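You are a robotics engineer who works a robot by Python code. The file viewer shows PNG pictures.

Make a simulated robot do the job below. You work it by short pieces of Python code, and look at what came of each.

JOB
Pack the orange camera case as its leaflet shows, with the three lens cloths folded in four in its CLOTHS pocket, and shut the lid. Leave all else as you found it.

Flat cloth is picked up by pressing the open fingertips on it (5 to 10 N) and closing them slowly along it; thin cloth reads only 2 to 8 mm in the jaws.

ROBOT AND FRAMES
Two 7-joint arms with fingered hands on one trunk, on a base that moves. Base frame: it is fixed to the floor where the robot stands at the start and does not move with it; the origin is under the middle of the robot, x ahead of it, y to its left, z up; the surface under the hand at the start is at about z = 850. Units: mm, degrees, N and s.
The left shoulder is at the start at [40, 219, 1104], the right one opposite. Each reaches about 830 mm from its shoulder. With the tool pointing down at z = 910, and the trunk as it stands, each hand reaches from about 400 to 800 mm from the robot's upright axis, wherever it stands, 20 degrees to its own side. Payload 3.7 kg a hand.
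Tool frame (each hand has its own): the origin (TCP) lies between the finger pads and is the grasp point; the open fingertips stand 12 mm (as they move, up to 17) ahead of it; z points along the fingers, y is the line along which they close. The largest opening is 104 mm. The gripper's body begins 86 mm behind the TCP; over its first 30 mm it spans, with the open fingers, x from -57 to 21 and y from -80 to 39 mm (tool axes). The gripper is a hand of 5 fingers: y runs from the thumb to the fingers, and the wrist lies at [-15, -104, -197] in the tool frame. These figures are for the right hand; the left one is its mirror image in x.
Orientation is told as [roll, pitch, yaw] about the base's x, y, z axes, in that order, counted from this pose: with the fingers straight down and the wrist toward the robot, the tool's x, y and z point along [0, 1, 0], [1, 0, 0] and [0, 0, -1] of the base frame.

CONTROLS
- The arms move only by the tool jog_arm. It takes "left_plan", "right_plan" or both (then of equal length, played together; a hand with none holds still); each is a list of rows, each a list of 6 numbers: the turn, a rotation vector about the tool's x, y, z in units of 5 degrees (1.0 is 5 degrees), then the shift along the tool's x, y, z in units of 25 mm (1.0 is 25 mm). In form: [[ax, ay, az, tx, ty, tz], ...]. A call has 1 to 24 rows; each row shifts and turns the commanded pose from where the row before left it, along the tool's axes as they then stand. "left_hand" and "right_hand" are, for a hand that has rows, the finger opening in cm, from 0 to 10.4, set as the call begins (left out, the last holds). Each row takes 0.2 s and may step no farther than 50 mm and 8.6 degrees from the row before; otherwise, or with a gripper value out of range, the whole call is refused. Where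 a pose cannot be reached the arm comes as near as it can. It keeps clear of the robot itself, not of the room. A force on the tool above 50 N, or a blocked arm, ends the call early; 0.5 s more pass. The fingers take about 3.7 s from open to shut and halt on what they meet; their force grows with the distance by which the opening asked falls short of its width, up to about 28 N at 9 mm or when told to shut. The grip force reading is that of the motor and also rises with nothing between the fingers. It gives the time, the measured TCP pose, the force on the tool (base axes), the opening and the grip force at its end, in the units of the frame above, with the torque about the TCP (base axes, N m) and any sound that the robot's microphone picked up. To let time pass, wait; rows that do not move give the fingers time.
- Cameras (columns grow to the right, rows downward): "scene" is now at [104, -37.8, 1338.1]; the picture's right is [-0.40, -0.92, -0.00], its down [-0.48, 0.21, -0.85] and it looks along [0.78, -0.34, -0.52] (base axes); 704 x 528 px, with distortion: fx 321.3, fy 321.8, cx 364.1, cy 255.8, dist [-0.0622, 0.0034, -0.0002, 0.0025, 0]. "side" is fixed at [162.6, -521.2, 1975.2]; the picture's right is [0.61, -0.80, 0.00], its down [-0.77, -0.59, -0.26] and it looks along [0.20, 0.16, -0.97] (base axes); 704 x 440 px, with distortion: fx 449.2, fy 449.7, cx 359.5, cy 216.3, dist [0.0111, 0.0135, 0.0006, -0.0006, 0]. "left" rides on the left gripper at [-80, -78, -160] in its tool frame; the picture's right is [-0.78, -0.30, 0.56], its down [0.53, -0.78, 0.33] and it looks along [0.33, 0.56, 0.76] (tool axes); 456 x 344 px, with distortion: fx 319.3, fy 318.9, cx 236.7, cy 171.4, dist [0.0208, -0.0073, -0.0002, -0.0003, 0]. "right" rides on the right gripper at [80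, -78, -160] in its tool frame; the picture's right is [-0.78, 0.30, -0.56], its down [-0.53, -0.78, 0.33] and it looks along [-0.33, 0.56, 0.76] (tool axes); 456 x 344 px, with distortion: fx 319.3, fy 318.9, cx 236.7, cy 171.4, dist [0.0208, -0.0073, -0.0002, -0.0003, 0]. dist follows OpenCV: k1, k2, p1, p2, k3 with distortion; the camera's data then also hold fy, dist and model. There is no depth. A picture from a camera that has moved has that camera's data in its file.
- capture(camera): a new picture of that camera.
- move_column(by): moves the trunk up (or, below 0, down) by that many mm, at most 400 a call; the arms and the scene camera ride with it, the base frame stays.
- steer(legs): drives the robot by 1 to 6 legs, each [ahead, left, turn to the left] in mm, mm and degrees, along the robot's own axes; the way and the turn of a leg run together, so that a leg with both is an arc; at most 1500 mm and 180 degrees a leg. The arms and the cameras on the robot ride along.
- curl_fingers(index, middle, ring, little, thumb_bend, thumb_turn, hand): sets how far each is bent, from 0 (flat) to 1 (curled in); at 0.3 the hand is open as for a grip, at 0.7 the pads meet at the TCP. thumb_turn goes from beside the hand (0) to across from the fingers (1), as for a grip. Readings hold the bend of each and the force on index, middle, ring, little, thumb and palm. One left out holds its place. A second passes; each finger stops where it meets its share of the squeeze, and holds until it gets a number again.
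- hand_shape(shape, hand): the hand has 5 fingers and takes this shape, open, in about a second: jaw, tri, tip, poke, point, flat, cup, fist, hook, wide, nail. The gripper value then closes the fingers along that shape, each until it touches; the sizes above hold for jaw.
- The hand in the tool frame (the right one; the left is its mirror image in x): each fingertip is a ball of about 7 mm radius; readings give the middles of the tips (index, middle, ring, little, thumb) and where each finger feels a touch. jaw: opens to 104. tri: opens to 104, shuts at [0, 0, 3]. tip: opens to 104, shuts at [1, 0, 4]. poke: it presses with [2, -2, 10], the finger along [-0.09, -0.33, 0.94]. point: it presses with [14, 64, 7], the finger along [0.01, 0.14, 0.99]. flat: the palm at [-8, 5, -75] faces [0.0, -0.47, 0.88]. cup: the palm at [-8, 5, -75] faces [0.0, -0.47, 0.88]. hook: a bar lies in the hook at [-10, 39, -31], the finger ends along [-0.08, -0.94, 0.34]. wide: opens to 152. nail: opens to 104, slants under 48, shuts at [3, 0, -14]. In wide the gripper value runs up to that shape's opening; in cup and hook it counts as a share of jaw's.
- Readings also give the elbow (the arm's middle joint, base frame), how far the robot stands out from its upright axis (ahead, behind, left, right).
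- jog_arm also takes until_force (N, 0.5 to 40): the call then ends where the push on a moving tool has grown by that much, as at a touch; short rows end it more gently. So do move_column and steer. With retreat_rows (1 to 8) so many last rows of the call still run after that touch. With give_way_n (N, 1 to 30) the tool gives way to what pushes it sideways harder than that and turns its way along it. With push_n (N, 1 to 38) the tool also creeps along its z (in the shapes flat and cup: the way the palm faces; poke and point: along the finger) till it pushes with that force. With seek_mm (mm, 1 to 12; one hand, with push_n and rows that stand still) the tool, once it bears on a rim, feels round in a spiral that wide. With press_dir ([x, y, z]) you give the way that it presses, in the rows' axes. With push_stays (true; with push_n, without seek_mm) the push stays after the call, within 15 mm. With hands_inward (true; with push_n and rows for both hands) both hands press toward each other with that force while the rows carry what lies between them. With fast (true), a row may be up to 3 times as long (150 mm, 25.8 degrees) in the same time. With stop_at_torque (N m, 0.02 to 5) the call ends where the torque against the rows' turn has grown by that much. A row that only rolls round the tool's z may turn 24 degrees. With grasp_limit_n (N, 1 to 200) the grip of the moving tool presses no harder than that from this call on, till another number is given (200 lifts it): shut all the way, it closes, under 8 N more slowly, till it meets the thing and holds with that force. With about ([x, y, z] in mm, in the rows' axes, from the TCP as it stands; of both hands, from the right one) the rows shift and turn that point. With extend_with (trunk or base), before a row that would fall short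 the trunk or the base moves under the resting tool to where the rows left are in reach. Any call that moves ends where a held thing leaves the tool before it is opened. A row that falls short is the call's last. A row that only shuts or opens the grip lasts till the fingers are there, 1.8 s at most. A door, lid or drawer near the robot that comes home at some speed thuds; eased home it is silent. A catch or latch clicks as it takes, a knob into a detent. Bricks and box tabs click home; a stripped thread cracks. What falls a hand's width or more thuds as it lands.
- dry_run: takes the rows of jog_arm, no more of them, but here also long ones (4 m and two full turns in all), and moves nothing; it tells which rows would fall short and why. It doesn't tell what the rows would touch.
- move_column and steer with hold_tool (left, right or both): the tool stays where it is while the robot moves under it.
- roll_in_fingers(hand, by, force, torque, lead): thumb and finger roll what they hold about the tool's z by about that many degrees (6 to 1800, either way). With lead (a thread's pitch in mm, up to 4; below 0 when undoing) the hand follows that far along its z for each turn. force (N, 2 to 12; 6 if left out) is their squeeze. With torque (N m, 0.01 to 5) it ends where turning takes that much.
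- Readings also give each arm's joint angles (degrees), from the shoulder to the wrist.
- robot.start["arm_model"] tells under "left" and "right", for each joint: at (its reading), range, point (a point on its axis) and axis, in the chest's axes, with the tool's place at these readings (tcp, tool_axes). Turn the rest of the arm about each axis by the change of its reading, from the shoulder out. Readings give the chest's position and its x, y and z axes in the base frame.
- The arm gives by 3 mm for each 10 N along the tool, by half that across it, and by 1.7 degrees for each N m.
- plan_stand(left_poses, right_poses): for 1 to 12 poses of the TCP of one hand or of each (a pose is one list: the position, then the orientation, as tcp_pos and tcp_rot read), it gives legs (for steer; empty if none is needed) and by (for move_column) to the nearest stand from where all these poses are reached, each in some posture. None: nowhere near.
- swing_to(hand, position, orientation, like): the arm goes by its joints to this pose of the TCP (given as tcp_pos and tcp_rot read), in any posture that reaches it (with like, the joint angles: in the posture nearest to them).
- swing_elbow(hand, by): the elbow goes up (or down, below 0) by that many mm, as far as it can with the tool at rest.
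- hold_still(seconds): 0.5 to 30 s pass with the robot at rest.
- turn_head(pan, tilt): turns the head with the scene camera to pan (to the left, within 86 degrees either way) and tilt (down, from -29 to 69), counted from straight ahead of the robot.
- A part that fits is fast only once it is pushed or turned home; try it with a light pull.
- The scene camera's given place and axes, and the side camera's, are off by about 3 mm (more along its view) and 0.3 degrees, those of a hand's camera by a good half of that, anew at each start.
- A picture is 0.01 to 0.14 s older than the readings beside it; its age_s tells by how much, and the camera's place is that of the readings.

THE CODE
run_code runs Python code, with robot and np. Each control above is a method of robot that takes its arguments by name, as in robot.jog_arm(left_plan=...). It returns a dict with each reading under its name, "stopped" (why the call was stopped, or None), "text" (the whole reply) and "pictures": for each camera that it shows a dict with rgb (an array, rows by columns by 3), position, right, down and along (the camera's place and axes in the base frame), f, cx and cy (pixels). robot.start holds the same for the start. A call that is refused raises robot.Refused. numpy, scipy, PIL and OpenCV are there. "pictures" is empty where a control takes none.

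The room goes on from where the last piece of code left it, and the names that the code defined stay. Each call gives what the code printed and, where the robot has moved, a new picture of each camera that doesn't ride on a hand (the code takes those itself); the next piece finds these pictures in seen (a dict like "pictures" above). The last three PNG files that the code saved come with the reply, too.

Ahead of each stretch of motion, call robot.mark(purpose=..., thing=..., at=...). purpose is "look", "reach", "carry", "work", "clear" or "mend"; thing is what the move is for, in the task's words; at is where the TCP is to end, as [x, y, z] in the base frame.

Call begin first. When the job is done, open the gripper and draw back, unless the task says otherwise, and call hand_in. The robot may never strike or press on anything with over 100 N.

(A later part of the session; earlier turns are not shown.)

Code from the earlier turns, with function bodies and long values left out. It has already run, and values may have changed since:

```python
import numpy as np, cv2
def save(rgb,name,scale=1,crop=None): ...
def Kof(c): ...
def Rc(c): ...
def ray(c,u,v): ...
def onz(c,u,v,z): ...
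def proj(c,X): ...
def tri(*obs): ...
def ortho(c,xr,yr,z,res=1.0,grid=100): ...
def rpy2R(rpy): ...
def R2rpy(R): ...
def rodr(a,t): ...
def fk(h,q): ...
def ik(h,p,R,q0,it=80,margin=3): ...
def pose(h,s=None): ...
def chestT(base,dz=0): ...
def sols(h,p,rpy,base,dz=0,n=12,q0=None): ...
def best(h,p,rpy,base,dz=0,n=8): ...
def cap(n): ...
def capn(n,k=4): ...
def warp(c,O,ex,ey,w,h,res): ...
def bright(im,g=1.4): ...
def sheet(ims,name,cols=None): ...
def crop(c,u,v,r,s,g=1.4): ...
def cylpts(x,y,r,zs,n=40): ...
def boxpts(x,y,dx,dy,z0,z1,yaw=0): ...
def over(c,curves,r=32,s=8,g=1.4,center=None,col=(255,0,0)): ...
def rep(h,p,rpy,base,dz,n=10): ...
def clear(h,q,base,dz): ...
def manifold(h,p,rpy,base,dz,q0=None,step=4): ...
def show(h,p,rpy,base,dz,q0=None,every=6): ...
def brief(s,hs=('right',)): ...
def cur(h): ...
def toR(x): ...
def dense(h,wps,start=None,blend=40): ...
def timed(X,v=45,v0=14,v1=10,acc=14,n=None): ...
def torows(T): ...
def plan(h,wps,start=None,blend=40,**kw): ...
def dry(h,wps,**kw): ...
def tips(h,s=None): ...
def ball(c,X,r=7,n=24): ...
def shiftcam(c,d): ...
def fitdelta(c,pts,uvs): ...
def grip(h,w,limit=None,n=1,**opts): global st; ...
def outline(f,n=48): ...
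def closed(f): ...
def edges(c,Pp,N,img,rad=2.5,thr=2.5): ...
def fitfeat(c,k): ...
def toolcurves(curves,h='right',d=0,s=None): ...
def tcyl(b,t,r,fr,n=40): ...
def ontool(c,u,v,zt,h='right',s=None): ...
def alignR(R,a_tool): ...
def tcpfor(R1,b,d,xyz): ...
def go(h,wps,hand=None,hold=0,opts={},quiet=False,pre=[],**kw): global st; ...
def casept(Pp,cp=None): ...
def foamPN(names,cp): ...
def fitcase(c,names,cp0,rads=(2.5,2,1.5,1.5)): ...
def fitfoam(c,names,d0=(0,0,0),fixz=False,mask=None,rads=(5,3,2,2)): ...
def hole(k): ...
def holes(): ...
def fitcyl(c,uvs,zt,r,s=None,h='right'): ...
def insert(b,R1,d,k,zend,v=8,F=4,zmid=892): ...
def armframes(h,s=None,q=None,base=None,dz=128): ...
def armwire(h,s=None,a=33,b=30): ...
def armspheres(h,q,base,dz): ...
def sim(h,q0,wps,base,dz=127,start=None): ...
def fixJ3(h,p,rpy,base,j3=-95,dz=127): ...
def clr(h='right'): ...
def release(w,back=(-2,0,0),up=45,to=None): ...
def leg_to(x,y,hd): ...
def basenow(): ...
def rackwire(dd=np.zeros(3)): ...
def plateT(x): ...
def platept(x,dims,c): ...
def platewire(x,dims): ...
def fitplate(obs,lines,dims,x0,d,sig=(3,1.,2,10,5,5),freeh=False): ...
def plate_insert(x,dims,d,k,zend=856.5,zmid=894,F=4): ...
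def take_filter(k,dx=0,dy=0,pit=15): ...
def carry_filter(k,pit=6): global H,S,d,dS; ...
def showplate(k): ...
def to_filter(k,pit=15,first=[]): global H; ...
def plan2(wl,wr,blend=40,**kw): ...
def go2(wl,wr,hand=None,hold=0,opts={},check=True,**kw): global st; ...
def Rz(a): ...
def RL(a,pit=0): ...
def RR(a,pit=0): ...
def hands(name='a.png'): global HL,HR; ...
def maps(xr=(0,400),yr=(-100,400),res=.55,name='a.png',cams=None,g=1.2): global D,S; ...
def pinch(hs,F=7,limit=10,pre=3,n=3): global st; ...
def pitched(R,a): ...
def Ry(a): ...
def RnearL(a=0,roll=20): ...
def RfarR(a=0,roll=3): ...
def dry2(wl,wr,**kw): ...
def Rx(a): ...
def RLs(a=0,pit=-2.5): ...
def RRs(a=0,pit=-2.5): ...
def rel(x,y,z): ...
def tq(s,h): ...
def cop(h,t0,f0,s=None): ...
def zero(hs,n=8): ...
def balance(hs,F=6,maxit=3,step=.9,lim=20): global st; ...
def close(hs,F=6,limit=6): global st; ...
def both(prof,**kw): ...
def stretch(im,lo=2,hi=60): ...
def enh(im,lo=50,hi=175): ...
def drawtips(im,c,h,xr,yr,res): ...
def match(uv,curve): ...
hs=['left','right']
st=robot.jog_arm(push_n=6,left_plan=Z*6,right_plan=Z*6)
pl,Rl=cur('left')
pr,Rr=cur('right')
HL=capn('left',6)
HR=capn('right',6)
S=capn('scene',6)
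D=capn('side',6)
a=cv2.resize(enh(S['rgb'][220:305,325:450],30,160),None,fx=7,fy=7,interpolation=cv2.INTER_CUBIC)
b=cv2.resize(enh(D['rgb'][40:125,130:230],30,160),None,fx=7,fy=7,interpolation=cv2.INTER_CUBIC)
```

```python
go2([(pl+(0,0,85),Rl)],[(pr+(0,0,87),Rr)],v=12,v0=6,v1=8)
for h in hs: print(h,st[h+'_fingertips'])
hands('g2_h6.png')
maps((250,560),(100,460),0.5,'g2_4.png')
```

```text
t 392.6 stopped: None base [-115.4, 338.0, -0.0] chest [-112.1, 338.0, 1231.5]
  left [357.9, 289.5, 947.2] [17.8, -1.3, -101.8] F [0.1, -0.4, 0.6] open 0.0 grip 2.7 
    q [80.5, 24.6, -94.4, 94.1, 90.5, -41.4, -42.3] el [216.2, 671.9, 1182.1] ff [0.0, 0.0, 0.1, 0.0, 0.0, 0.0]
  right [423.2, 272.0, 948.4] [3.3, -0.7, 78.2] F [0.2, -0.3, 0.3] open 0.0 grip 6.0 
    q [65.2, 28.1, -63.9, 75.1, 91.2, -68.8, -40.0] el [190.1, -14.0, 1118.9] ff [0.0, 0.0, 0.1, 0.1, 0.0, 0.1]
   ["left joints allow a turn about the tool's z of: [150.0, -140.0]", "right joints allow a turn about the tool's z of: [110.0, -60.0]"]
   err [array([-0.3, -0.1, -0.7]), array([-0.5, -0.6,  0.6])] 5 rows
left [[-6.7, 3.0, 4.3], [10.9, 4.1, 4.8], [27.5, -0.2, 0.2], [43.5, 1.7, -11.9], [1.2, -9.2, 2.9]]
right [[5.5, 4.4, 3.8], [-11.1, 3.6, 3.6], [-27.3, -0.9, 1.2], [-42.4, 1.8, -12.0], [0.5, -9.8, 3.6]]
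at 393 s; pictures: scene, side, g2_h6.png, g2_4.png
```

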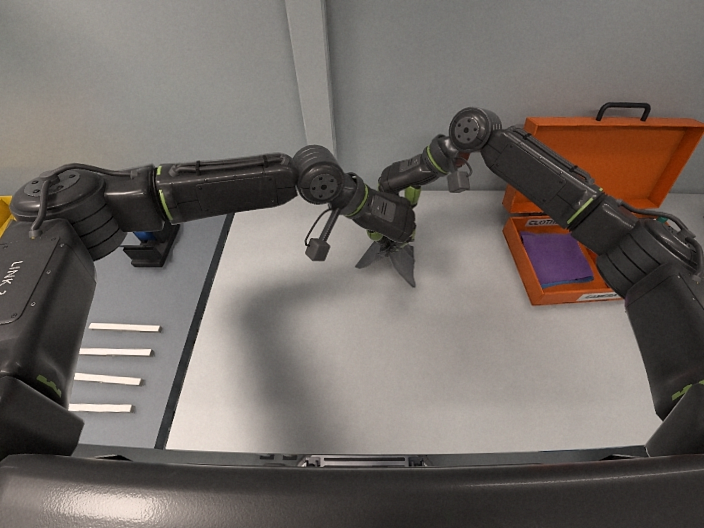

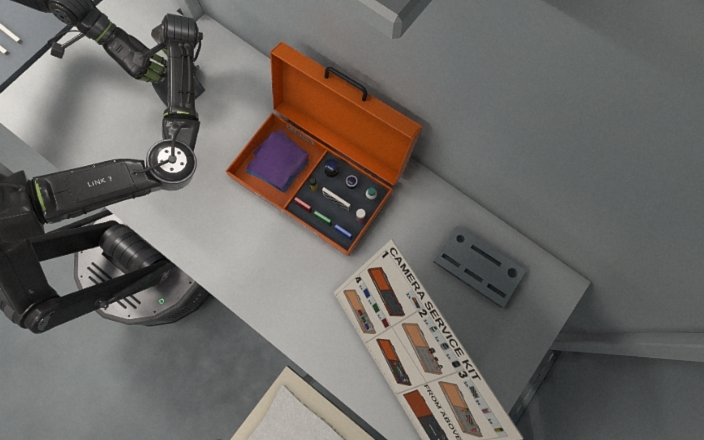

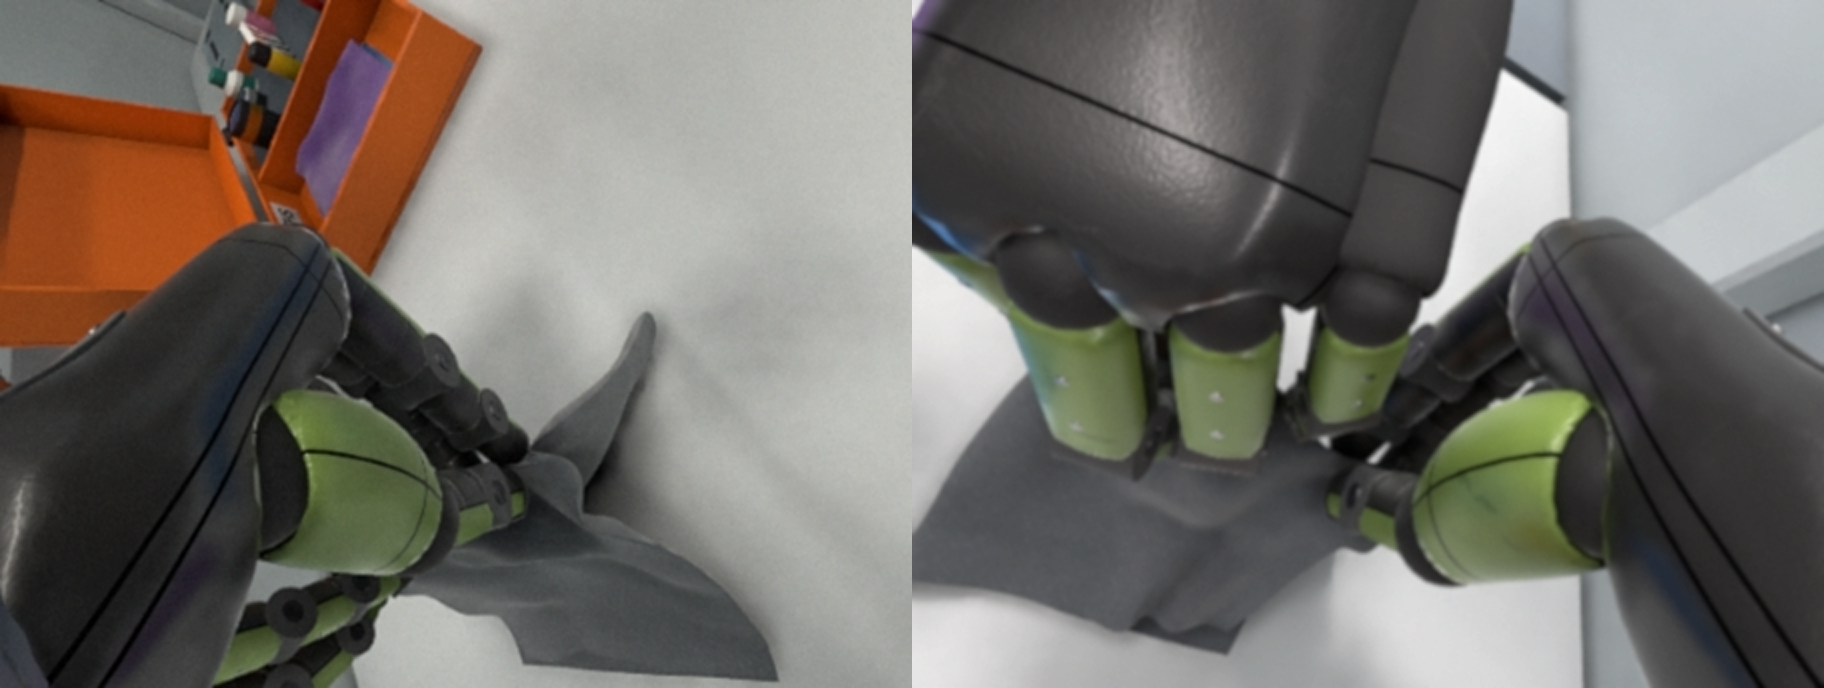

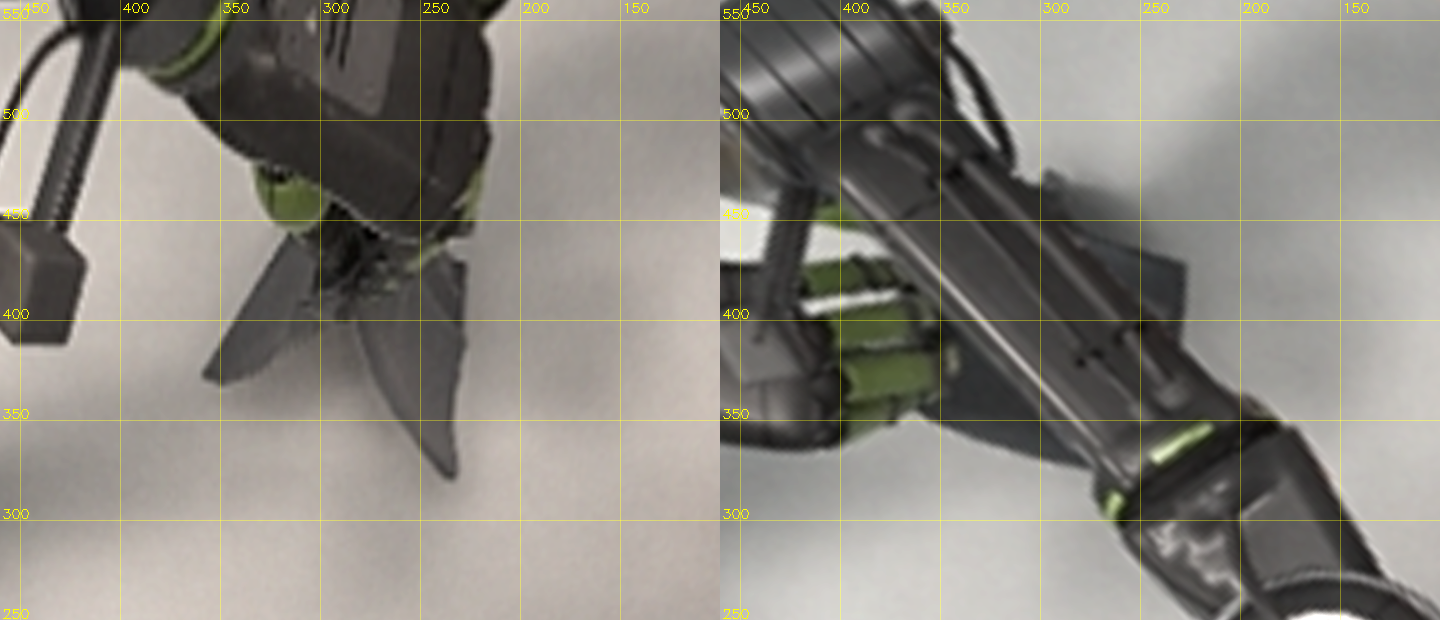

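```python
robot.mark(purpose='carry',thing='grey lens cloth',at=[357,290,1005])
go2([(pl+(0,0,143),Rl)],[(pr+(0,0,145),Rr)],v=14,v0=6,v1=6)
for h in hs: print(h,st[h+'_fingertips'])
hands('g2_h7.png')
pl,Rl=cur('left');pr,Rr=cur('right')
mid=(pl+pr)/2; bx,by,bh=st['robot x, y, heading']
print('hand line',np.degrees(np.arctan2(pr[1]-pl[1],pr[0]-pl[0])),mid)
for hd in (12,14,16):
    relv=Rz(hd)@(mid-np.array([bx,by,0]))
    b=np.array([372,52])-relv[:2];print(hd,b,leg_to(b[0],b[1],hd))
print([l for l in st['text'].split('\n') if 'stands out' in l])
```

```text
t 394.1 stopped: None base [-115.4, 338.0, -0.0] chest [-112.2, 338.4, 1230.3]
  left [358.1, 289.7, 1006.7] [18.4, -1.7, -101.8] F [0.0, -0.1, 0.3] open 0.0 grip 3.2 
    q [85.7, 25.8, -90.6, 97.0, 93.7, -46.3, -39.9] el [217.0, 678.0, 1208.9] ff [0.1, 0.0, 0.0, 0.0, 0.0, 0.0]
  right [424.5, 272.4, 1006.5] [3.3, -0.8, 78.2] F [0.2, -0.1, 0.1] open 0.0 grip 6.3 
    q [71.2, 28.8, -63.4, 77.0, 94.1, -73.1, -35.9] el [199.1, -17.0, 1147.0] ff [0.0, 0.0, 0.0, 0.1, 0.1, 0.0]
   ["left joints allow a turn about the tool's z of: [150.0, -180.0]", "right joints allow a turn about the tool's z of: [110.0, -60.0]"]
   err [array([-0.1,  0.1,  0.8]), array([ 0.8, -0.2,  0.7])] 5 rows
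left [[-6.7, 3.0, 4.3], [10.9, 4.1, 4.8], [27.5, -0.2, 0.2], [43.5, 1.7, -11.9], [1.2, -9.2, 2.9]]
right [[5.5, 4.4, 3.8], [-11.1, 3.6, 3.6], [-27.3, -0.9, 1.2], [-42.4, 1.8, -12.0], [0.5, -9.8, 3.6]]
hand line -14.603309372531669 [ 391.3  281.  1006.6]
12 [-135.5    2.4] [-55.14303899255924, -332.3140243705151, 12.0]
14 [-133.4  -15.3] [-61.10312543387246, -349.3614715674233, 14.0]
16 [-130.8  -32.9] [-67.05926889883462, -366.36212401131485, 16.0]
['stands out: [610.0, 290.0, 400.0, 430.0]']
at 394 s; pictures: scene, side, g2_h7.png
```

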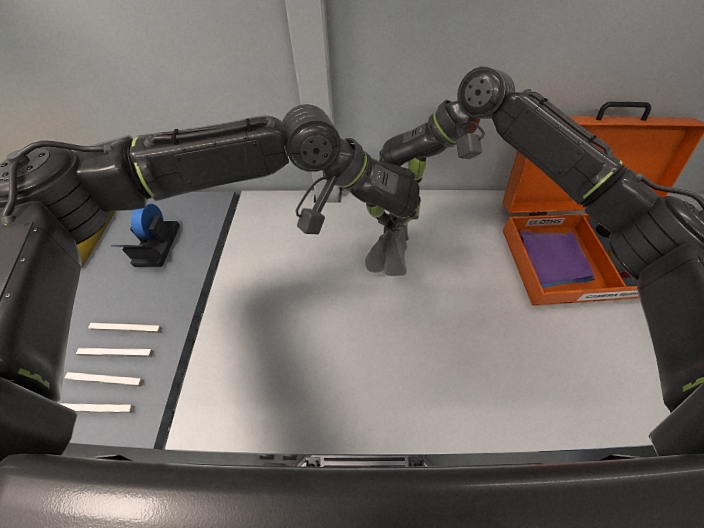

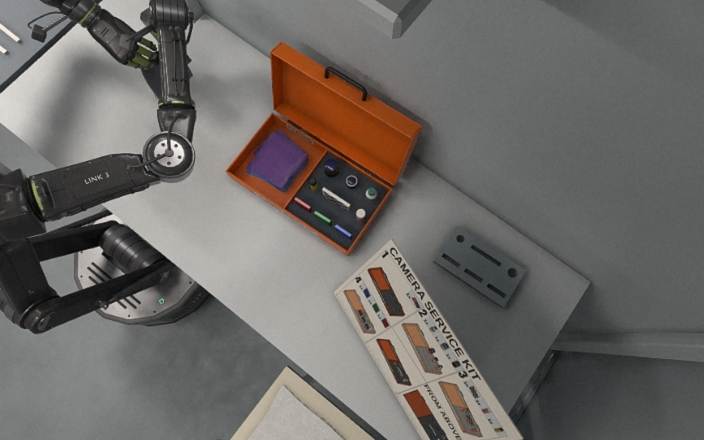

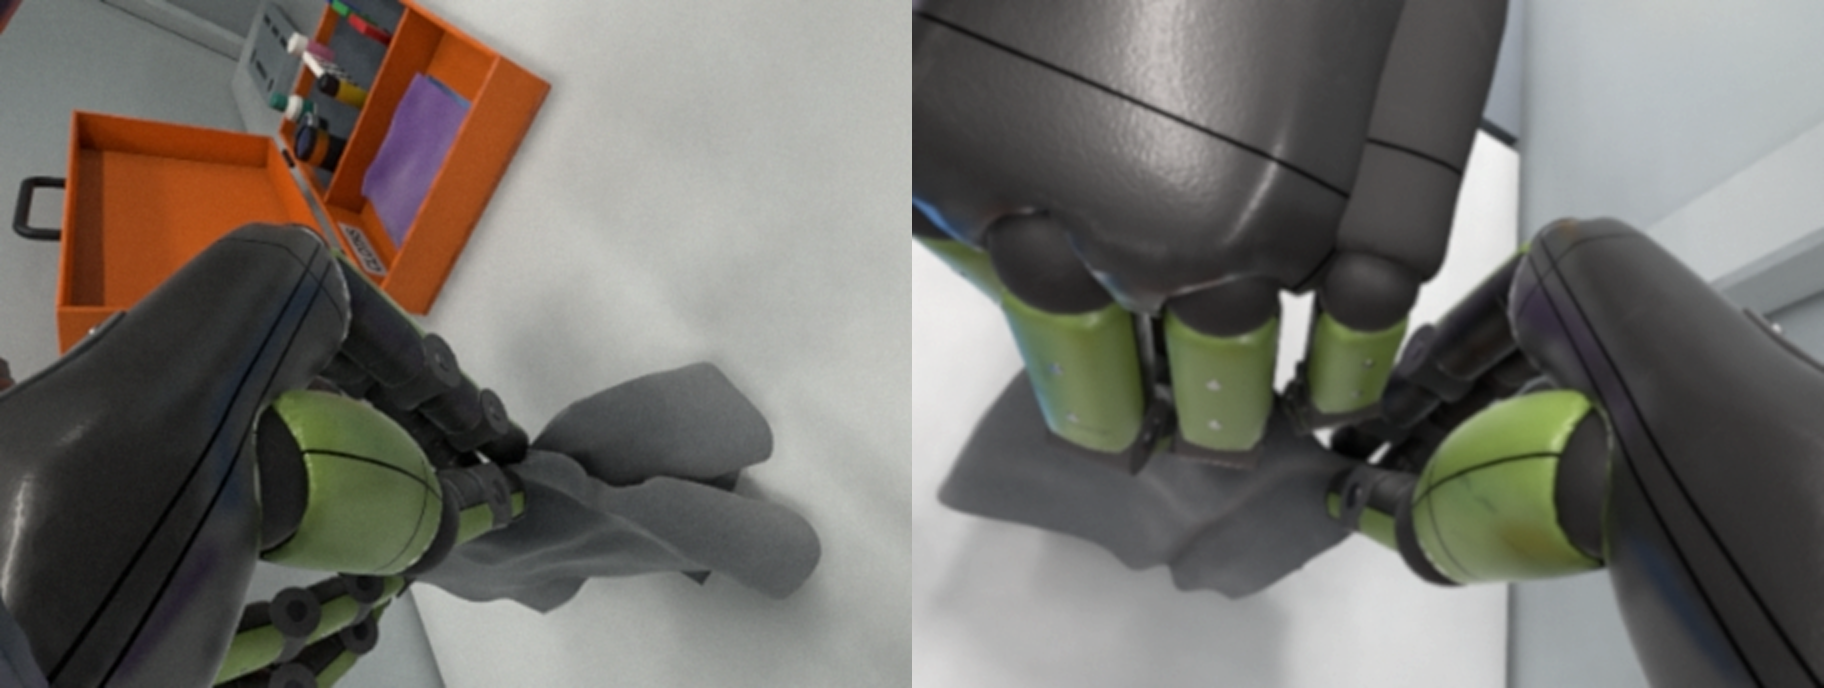

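```python
dry2([(pl+Rz(-15)@np.array([5,-174,-112]),Rz(-15)@Rx(8)@Rz(15)@Rl)],[(pr+Rz(-15)@np.array([5,-174,-112]),Rz(-15)@Rx(8)@Rz(15)@Rr)])
for hd in (13,15,17):
    relv=Rz(hd)@(mid-np.array([bx,by,0]));b=np.array([372,52])-relv[:2]
    for h,p_,R_ in (('right',pr,Rr),('left',pl,Rl)):
        p2=np.r_[b,0]+Rz(hd)@(p_-np.array([bx,by,0]));R2=Rz(hd)@R_
        print(hd,b.round(),h,p2.round(),sim(h,st[h+'_joint angles'],[(p2+(0,-6,-36),R2),(p2+(7,-142,-72),Rx(6)@R2),(p2+(10,-171,-112),Rx(8)@R2)],(b[0],b[1],hd)))
```

```text
7 every row is in reach
left fingertips at the last pose, as now bent (base frame): [[311.0, 120.0, 888.0], [328.0, 115.0, 893.0], [343.0, 114.0, 903.0], [352.0, 108.0, 919.0], [321.0, 129.0, 892.0]]
right fingertips at the last pose, as now bent (base frame): [[380.0, 109.0, 889.0], [397.0, 106.0, 889.0], [411.0, 98.0, 890.0], [427.0, 96.0, 903.0], [382.0, 96.0, 887.0]]
13 [-135.   -6.] right [ 406.   51. 1006.] (array([ 51.4,  47.2, -55. ,  71.7, 108.6, -69.3, -69.8]), array([64.8, 34.4]), np.float64(0.2960734149259013), array([ 183.9, -384.3, 1099.2]))
13 [-135.   -6.] left [ 338.   53. 1007.] (array([  77.8,   -9.1, -100.7,   68.4,   78.5,  -42.7,  -27.7]), array([271.5, 124.6]), np.float64(0.29614599715489576), array([ 165.3,  217.6, 1162.2]))
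15 [-132.  -24.] right [ 406.   52. 1006.] (array([ 50.6,  48.3, -55. ,  74. , 108.6, -68.3, -69.1]), array([54.6, 34.1]), np.float64(0.29546645977848524), array([ 195.3, -396.2, 1099.4]))
15 [-132.  -24.] left [ 338.   52. 1007.] (array([  77.9,   -8.5, -101.1,   70.5,   76.7,  -42.6,  -25.4]), array([270.7, 123.9]), np.float64(0.29264772943993456), array([ 159.7,  213.4, 1162.7]))
17 [-129.  -42.] right [ 406.   53. 1006.] (array([ 49.8,  49.4, -55. ,  76.2, 108.5, -67.2, -68.3]), array([42.9, 33.8]), np.float64(0.2971811546587392), array([ 207.4, -407.6, 1099.7]))
17 [-129.  -42.] left [ 338.   51. 1007.] (array([  78. ,   -7.9, -101.4,   72.5,   74.9,  -42.5,  -23.1]), array([270. , 123.1]), np.float64(0.2978291640953175), array([ 154. ,  209. , 1163.1]))
at 394 s; pictures: scene, side
```

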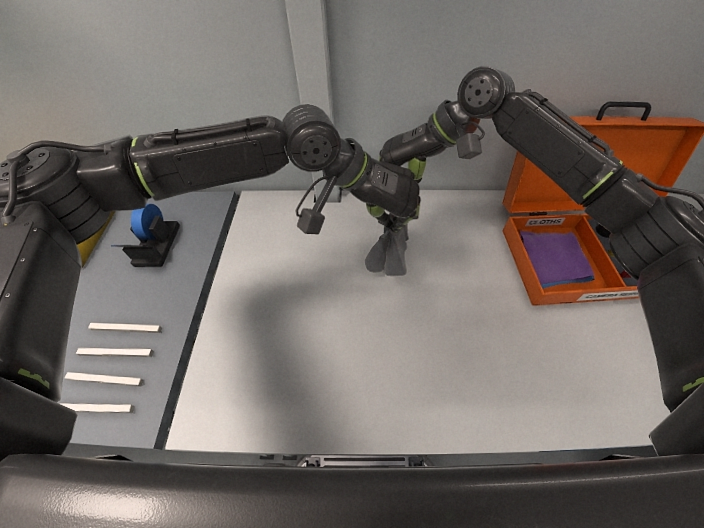

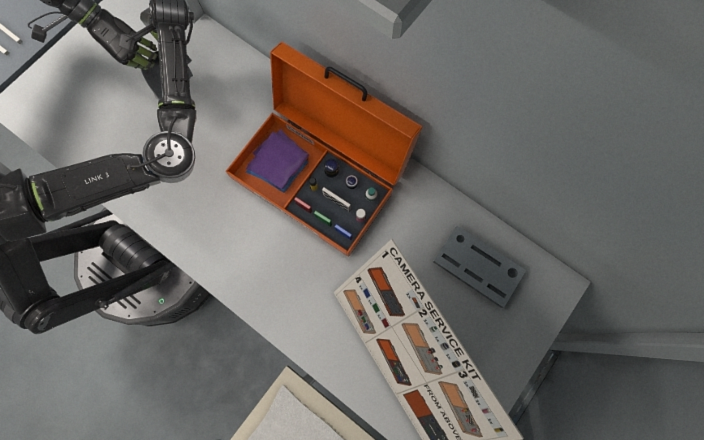

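```python
hd=13.5
relv=Rz(hd)@(mid-np.array([bx,by,0]));b=np.array([372,52])-relv[:2]
robot.mark(purpose='carry',thing='grey lens cloth',at=[338,53,1006])
st=robot.steer(legs=[leg_to(b[0],b[1],hd)])
brief(st,hs);print(clr())
hands('g2_h8.png')
maps((220,540),(-220,140),0.5,'g2_5.png')
```

```text
t 397.2 stopped: None base [-136.5, -4.9, 13.8] chest [-129.6, -3.5, 1230.3]
  left [338.7, 61.7, 1006.3] [18.3, -1.7, -88.0] F [0.0, -0.3, 0.2] open 0.0 grip 3.3 
    q [85.7, 25.8, -90.6, 97.0, 93.7, -46.3, -39.8] el [107.9, 406.2, 1209.0] ff [0.0, 0.0, 0.0, 0.0, 0.0, 0.0]
  right [406.9, 61.3, 1006.1] [3.0, -1.4, 92.0] F [0.2, -0.1, 0.1] open 0.0 grip 6.1 
    q [70.9, 29.1, -63.2, 77.6, 94.0, -72.6, -36.0] el [255.9, -275.0, 1146.0] ff [0.0, 0.0, 0.0, 0.1, 0.0, 0.0]
[146.  68.]
at 398 s; pictures: scene, side, g2_h8.png, g2_5.png
```

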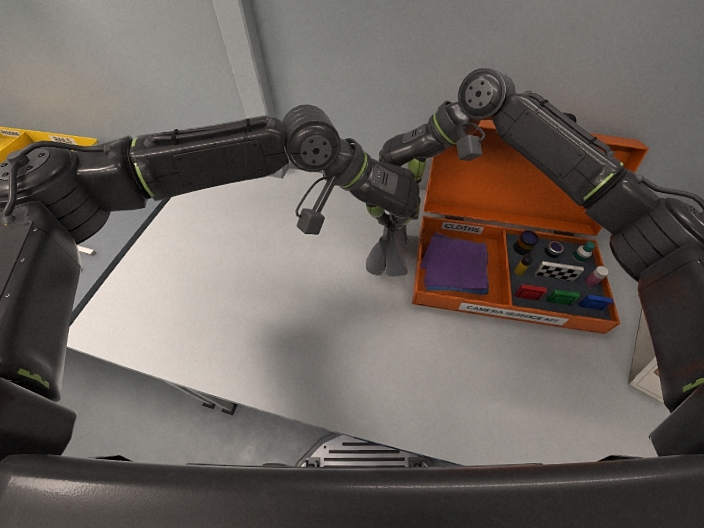

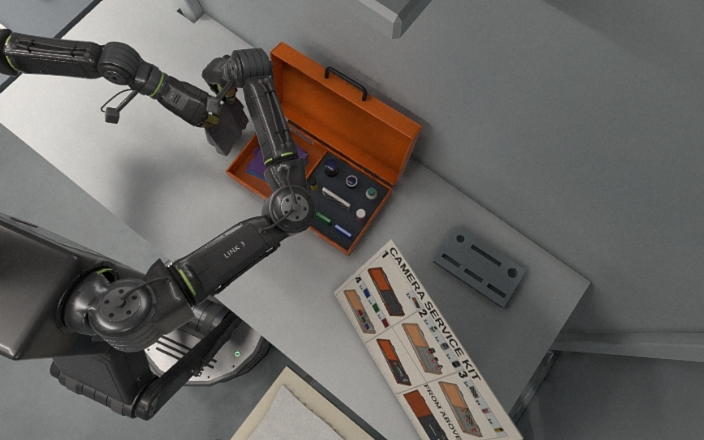

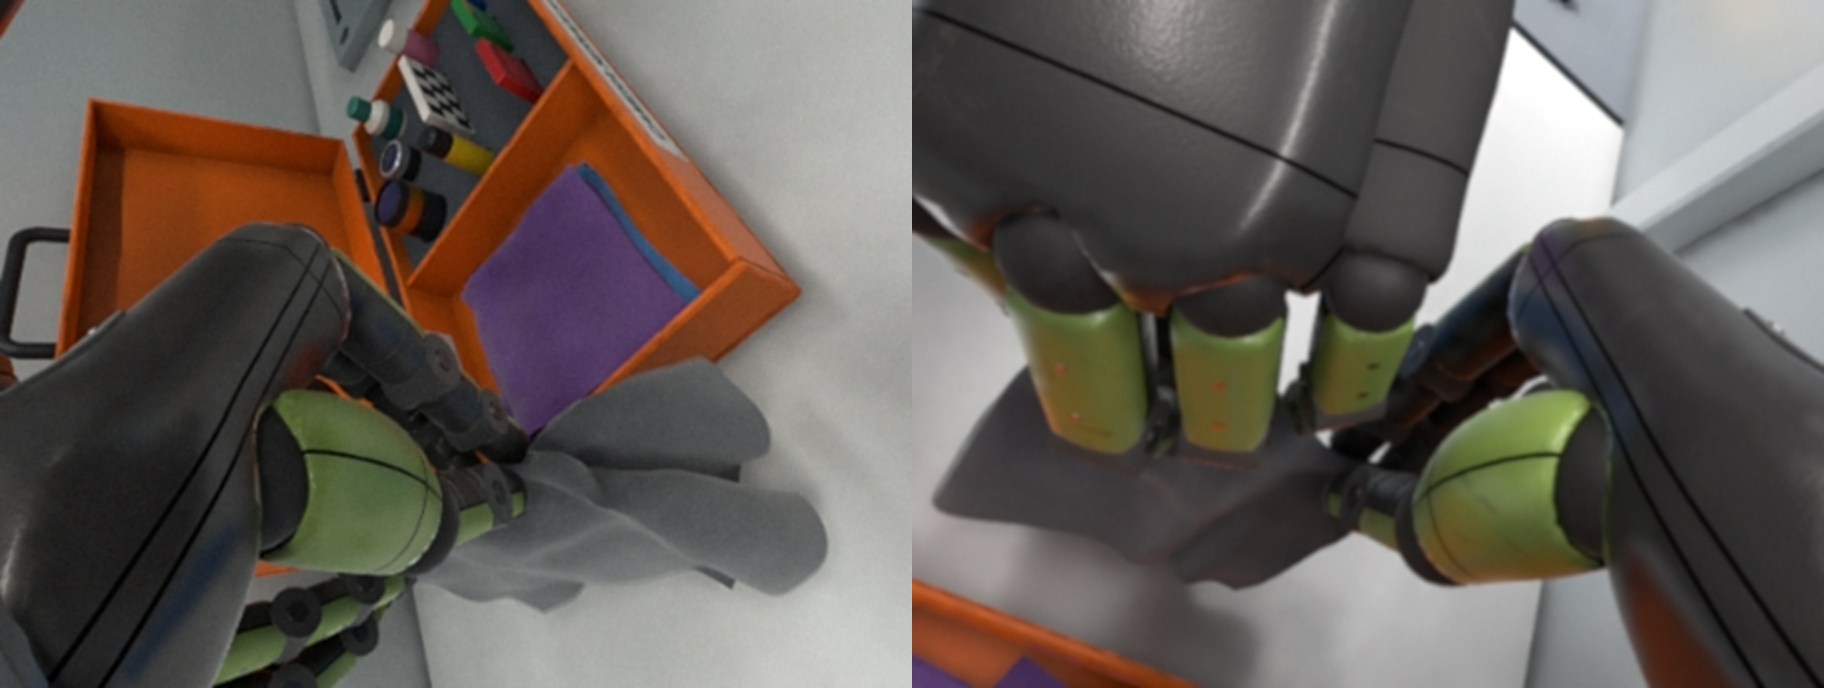

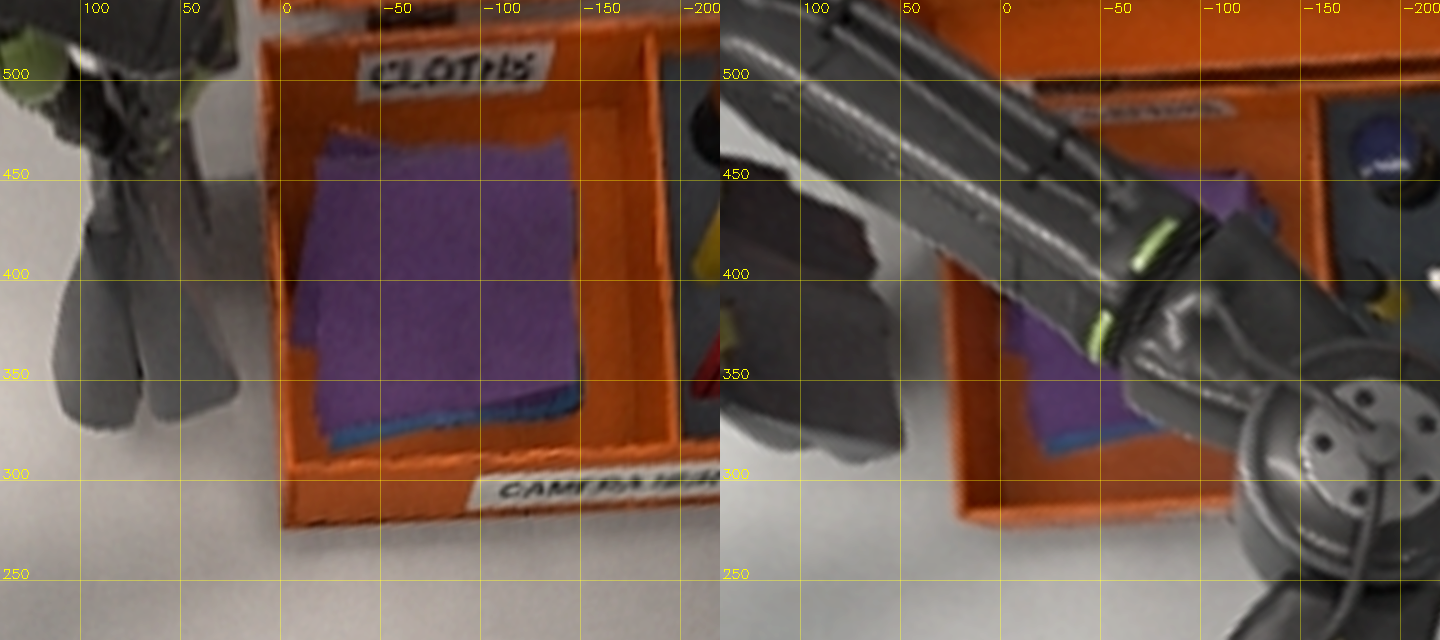

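```python
pl,Rl=cur('left');pr,Rr=cur('right');ym=(pl[1]+pr[1])/2;zm=(pl[2]+pr[2])/2
robot.mark(purpose='carry',thing='grey lens cloth',at=[349,-119,896])
both([(0,49,972,0),(2,-3,957,2),(5,-55,945,4),(7,-90,936,6)],v=15,blend=20)
print(clr())
hands('g2_h9.png')
maps((220,540),(-220,140),0.5,'g2_6.png')
```

```text
t 401.1 stopped: None base [-136.4, -5.0, 13.8] chest [-129.2, -4.2, 1230.3]
  left [346.0, -88.6, 936.2] [18.7, 4.4, -88.0] F [0.3, -0.2, 0.5] open 0.0 grip 2.6 
    q [79.6, -2.4, -94.7, 78.3, 76.3, -47.0, -25.3] el [161.9, 261.9, 1172.0] ff [0.0, 0.0, 0.1, 0.0, 0.0, 0.0]
  right [413.6, -90.4, 935.7] [2.8, -7.3, 92.0] F [0.0, -0.3, 0.9] open 0.0 grip 6.3 
    q [55.4, 48.8, -55.5, 80.0, 105.8, -69.8, -59.8] el [196.2, -382.1, 1114.2] ff [0.0, 0.0, 0.0, 0.1, 0.0, 0.0]
   ["left joints allow a turn about the tool's z of: [50.0, -110.0]", "right joints allow a turn about the tool's z of: [110.0, -120.0]"]
   err [array([0.3, 1.2, 0.1]), array([-0.3, -0.2, -0.2])] 12 rows
[76. 46.]
at 402 s; pictures: scene, side, g2_h9.png, g2_6.png
```

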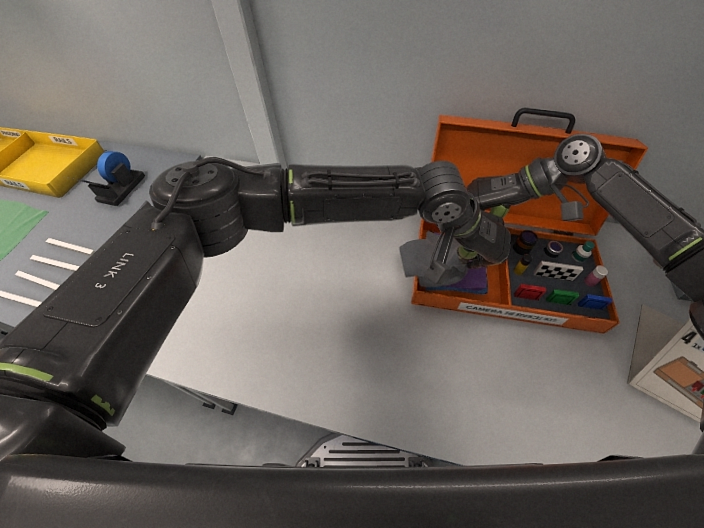

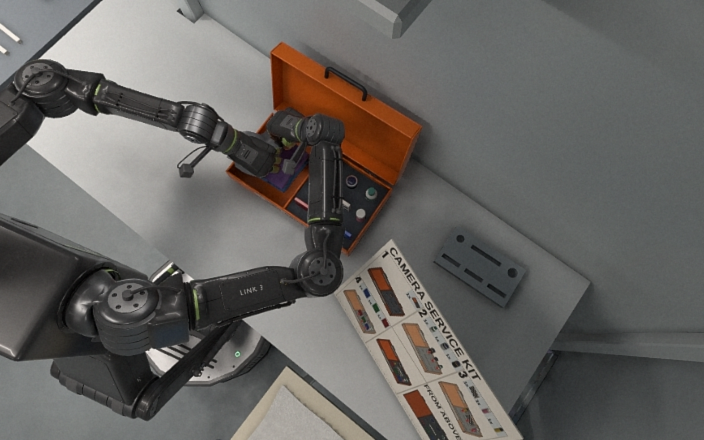

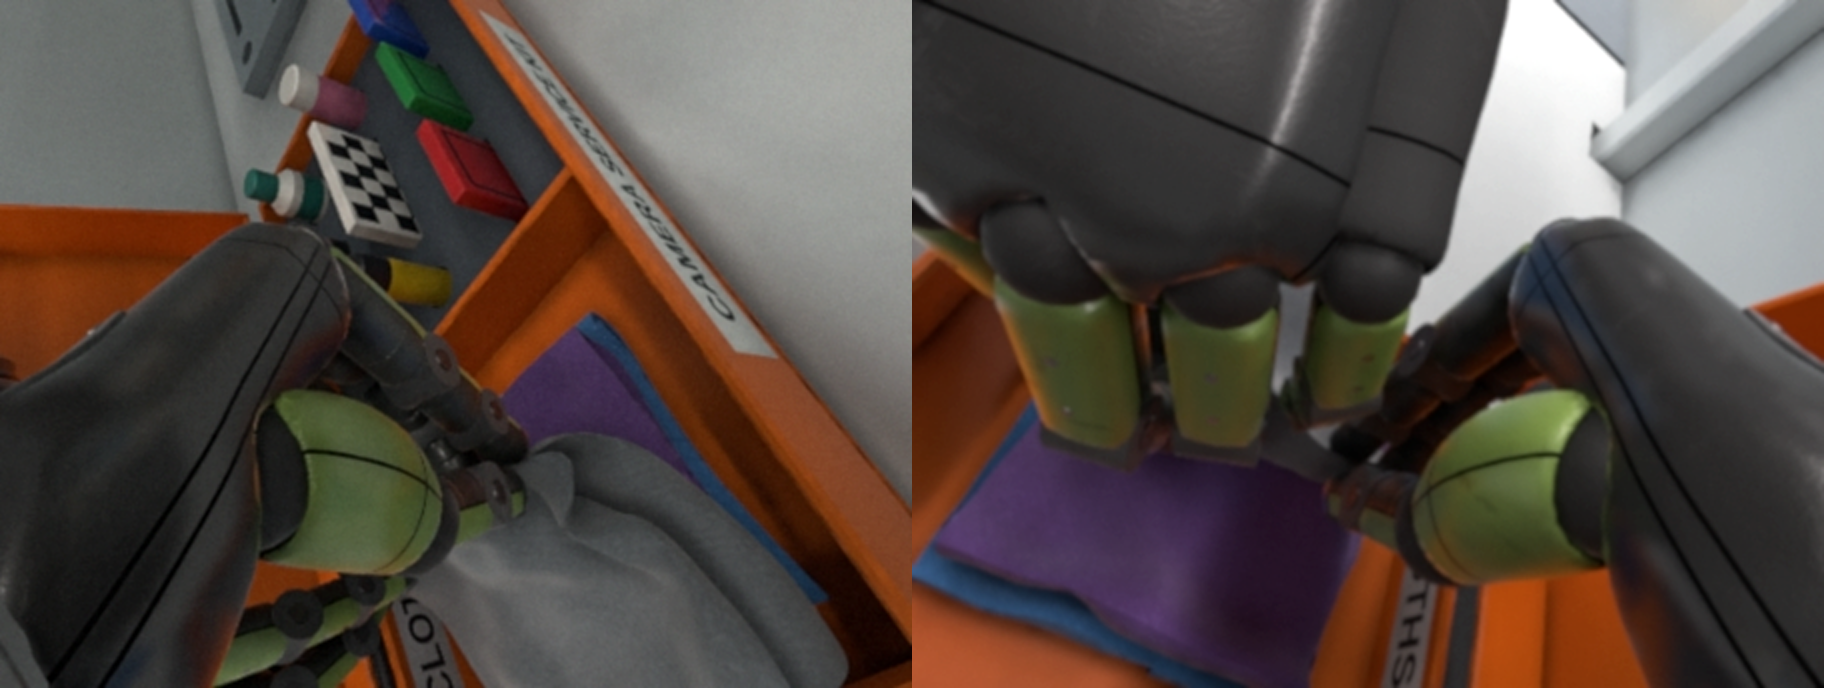

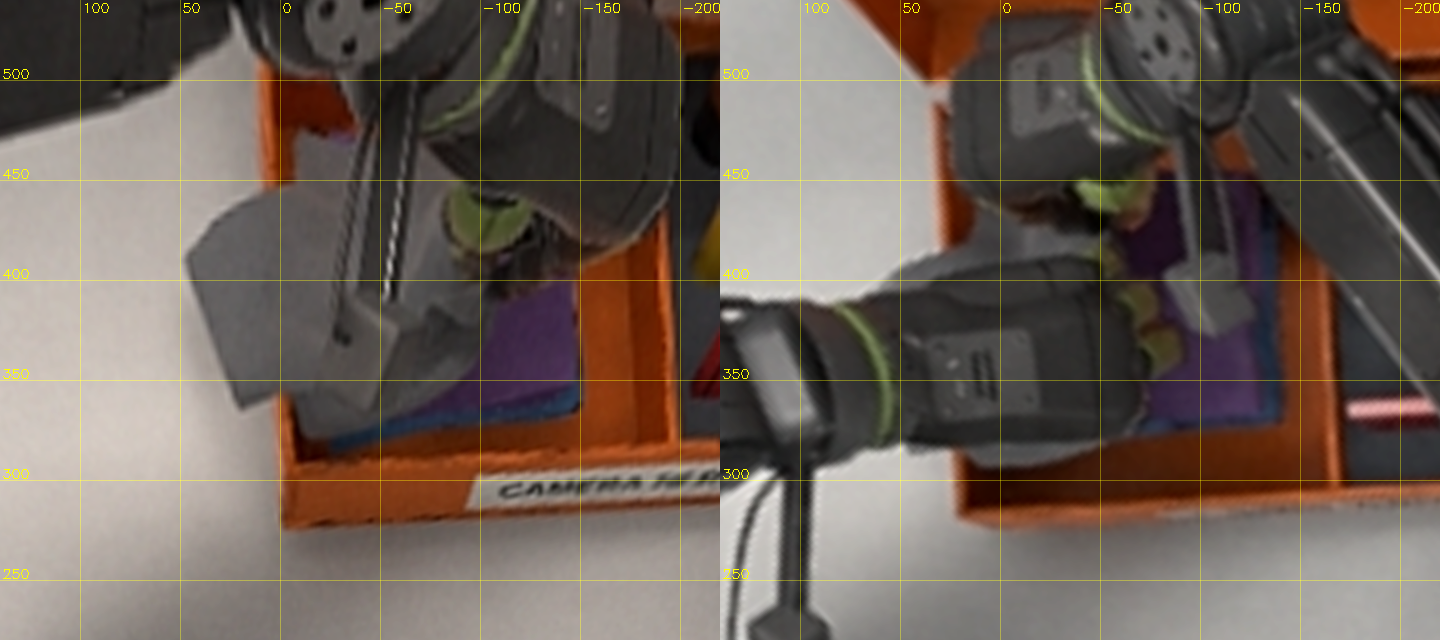

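```python
HL=capn('left',6);HR=capn('right',6);S=capn('scene',8);D=capn('side',6)
a=cv2.resize(enh(S['rgb'][215:310,390:510],20,150),None,fx=8,fy=8,interpolation=cv2.INTER_CUBIC)
b=cv2.resize(enh(D['rgb'][105:200,215:320],20,150),None,fx=8,fy=8,interpolation=cv2.INTER_CUBIC)
sheet([a,b],'g2_h10.png')
b=cv2.resize(enh(HL['rgb'][190:344,170:456],20,140),None,fx=5,fy=5,interpolation=cv2.INTER_CUBIC)
sheet([b],'g2_h11.png')
for uv in [(400,246),(406,277),(416,239)]:
    print(uv,onz(S,uv,895) if True else None)
```

```text
Traceback (most recent call last):
  File "code172", line 8, in <module>
    print(uv,onz(S,uv,895) if True else None)
             ~~~^^^^^^^^^^
TypeError: onz() missing 1 required positional argument: 'z'
at 402 s; pictures: g2_h10.png, g2_h11.png
```

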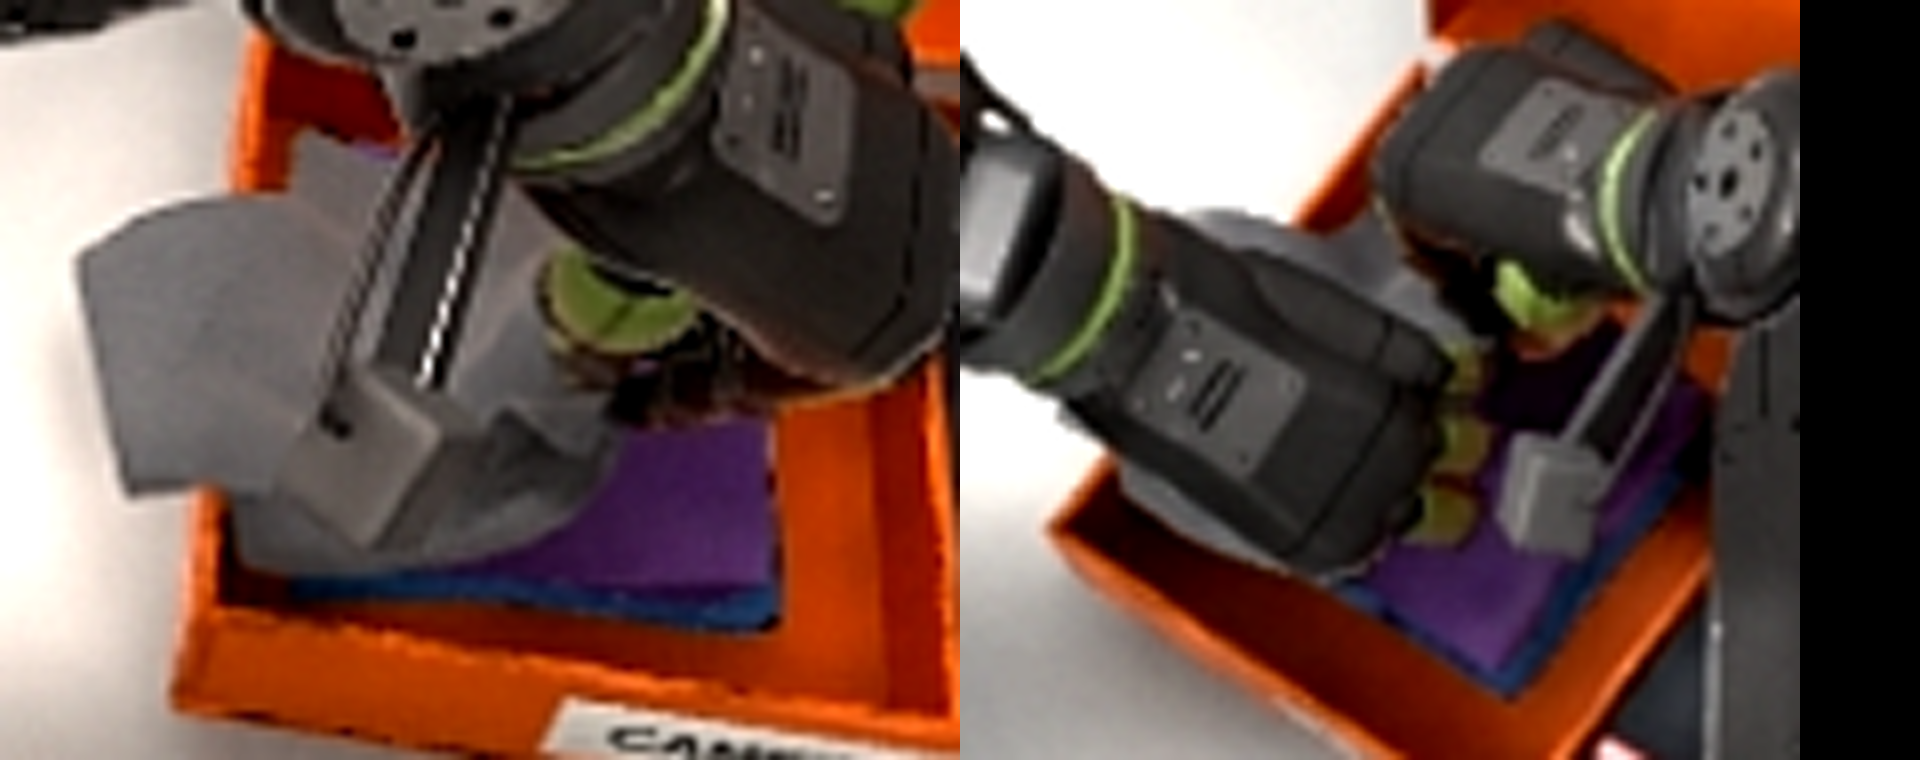

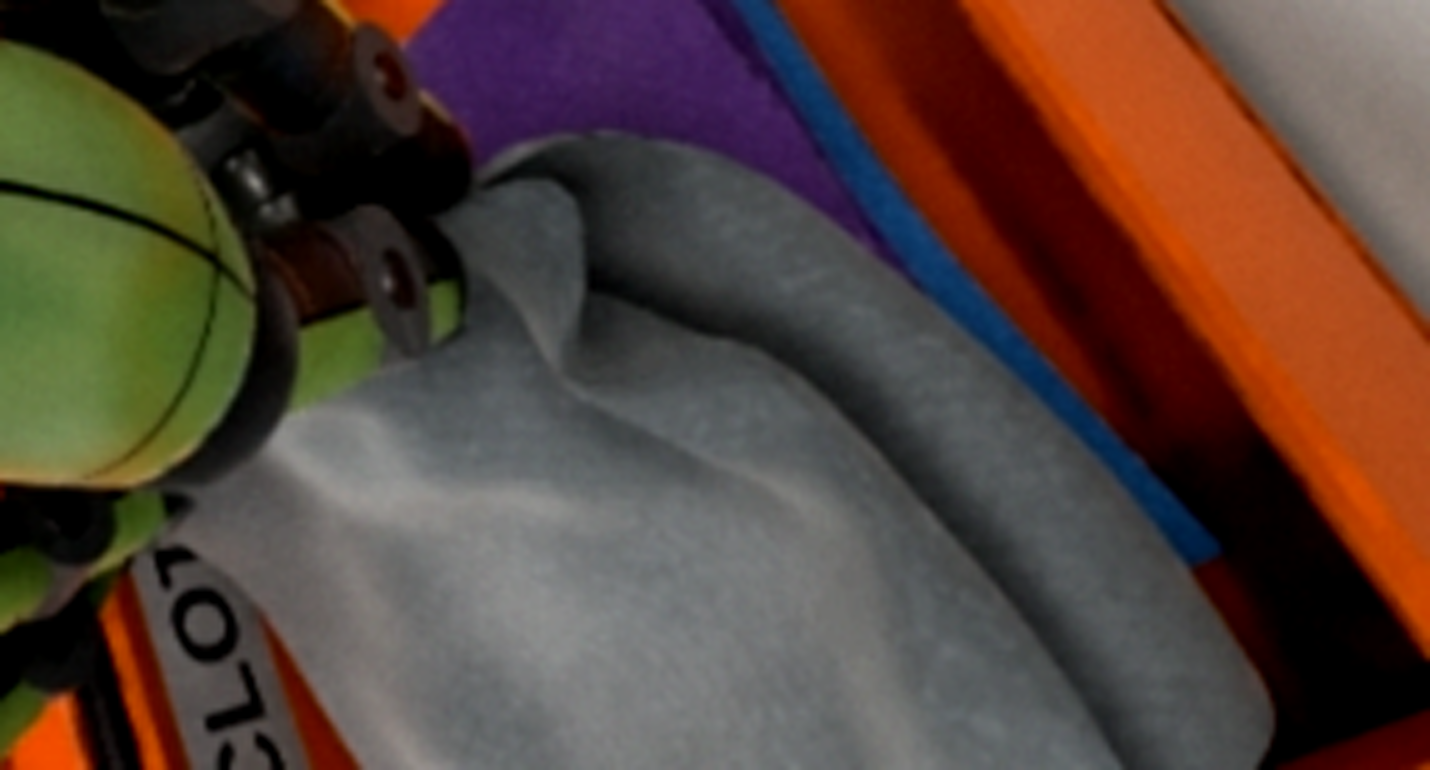

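```python
both([(9,-108,930,7),(10,-122,920,8)],v=10,blend=10,v1=4)
print(clr())
hands('g2_h12.png')
maps((220,540),(-220,140),0.5,'g2_7.png')
```

```text
t 402.9 stopped: None base [-136.4, -5.0, 13.8] chest [-129.4, -5.5, 1230.1]
  left [349.0, -123.3, 920.5] [18.6, 6.1, -88.0] F [0.1, -0.2, 0.4] open 0.0 grip 3.4 
    q [75.9, -9.7, -92.8, 70.2, 73.1, -49.7, -26.8] el [161.0, 221.0, 1154.1] ff [0.1, 0.0, 0.0, 0.0, 0.0, 0.1]
  right [416.5, -122.1, 919.8] [2.5, -9.4, 92.1] F [0.0, -0.1, 0.7] open 0.0 grip 6.0 
    q [51.8, 51.1, -53.2, 76.8, 109.6, -70.3, -67.4] el [184.0, -394.2, 1109.0] ff [0.1, 0.0, 0.1, 0.1, 0.0, 0.0]
   ["left joints allow a turn about the tool's z of: [30.0, -90.0]", "right joints allow a turn about the tool's z of: [100.0, -110.0]"]
   err [array([ 0.3, -1.5,  0.4]), array([-0.4,  0.1, -0.1])] 4 rows
[63. 42.]
at 403 s; pictures: scene, side, g2_h12.png, g2_7.png
```

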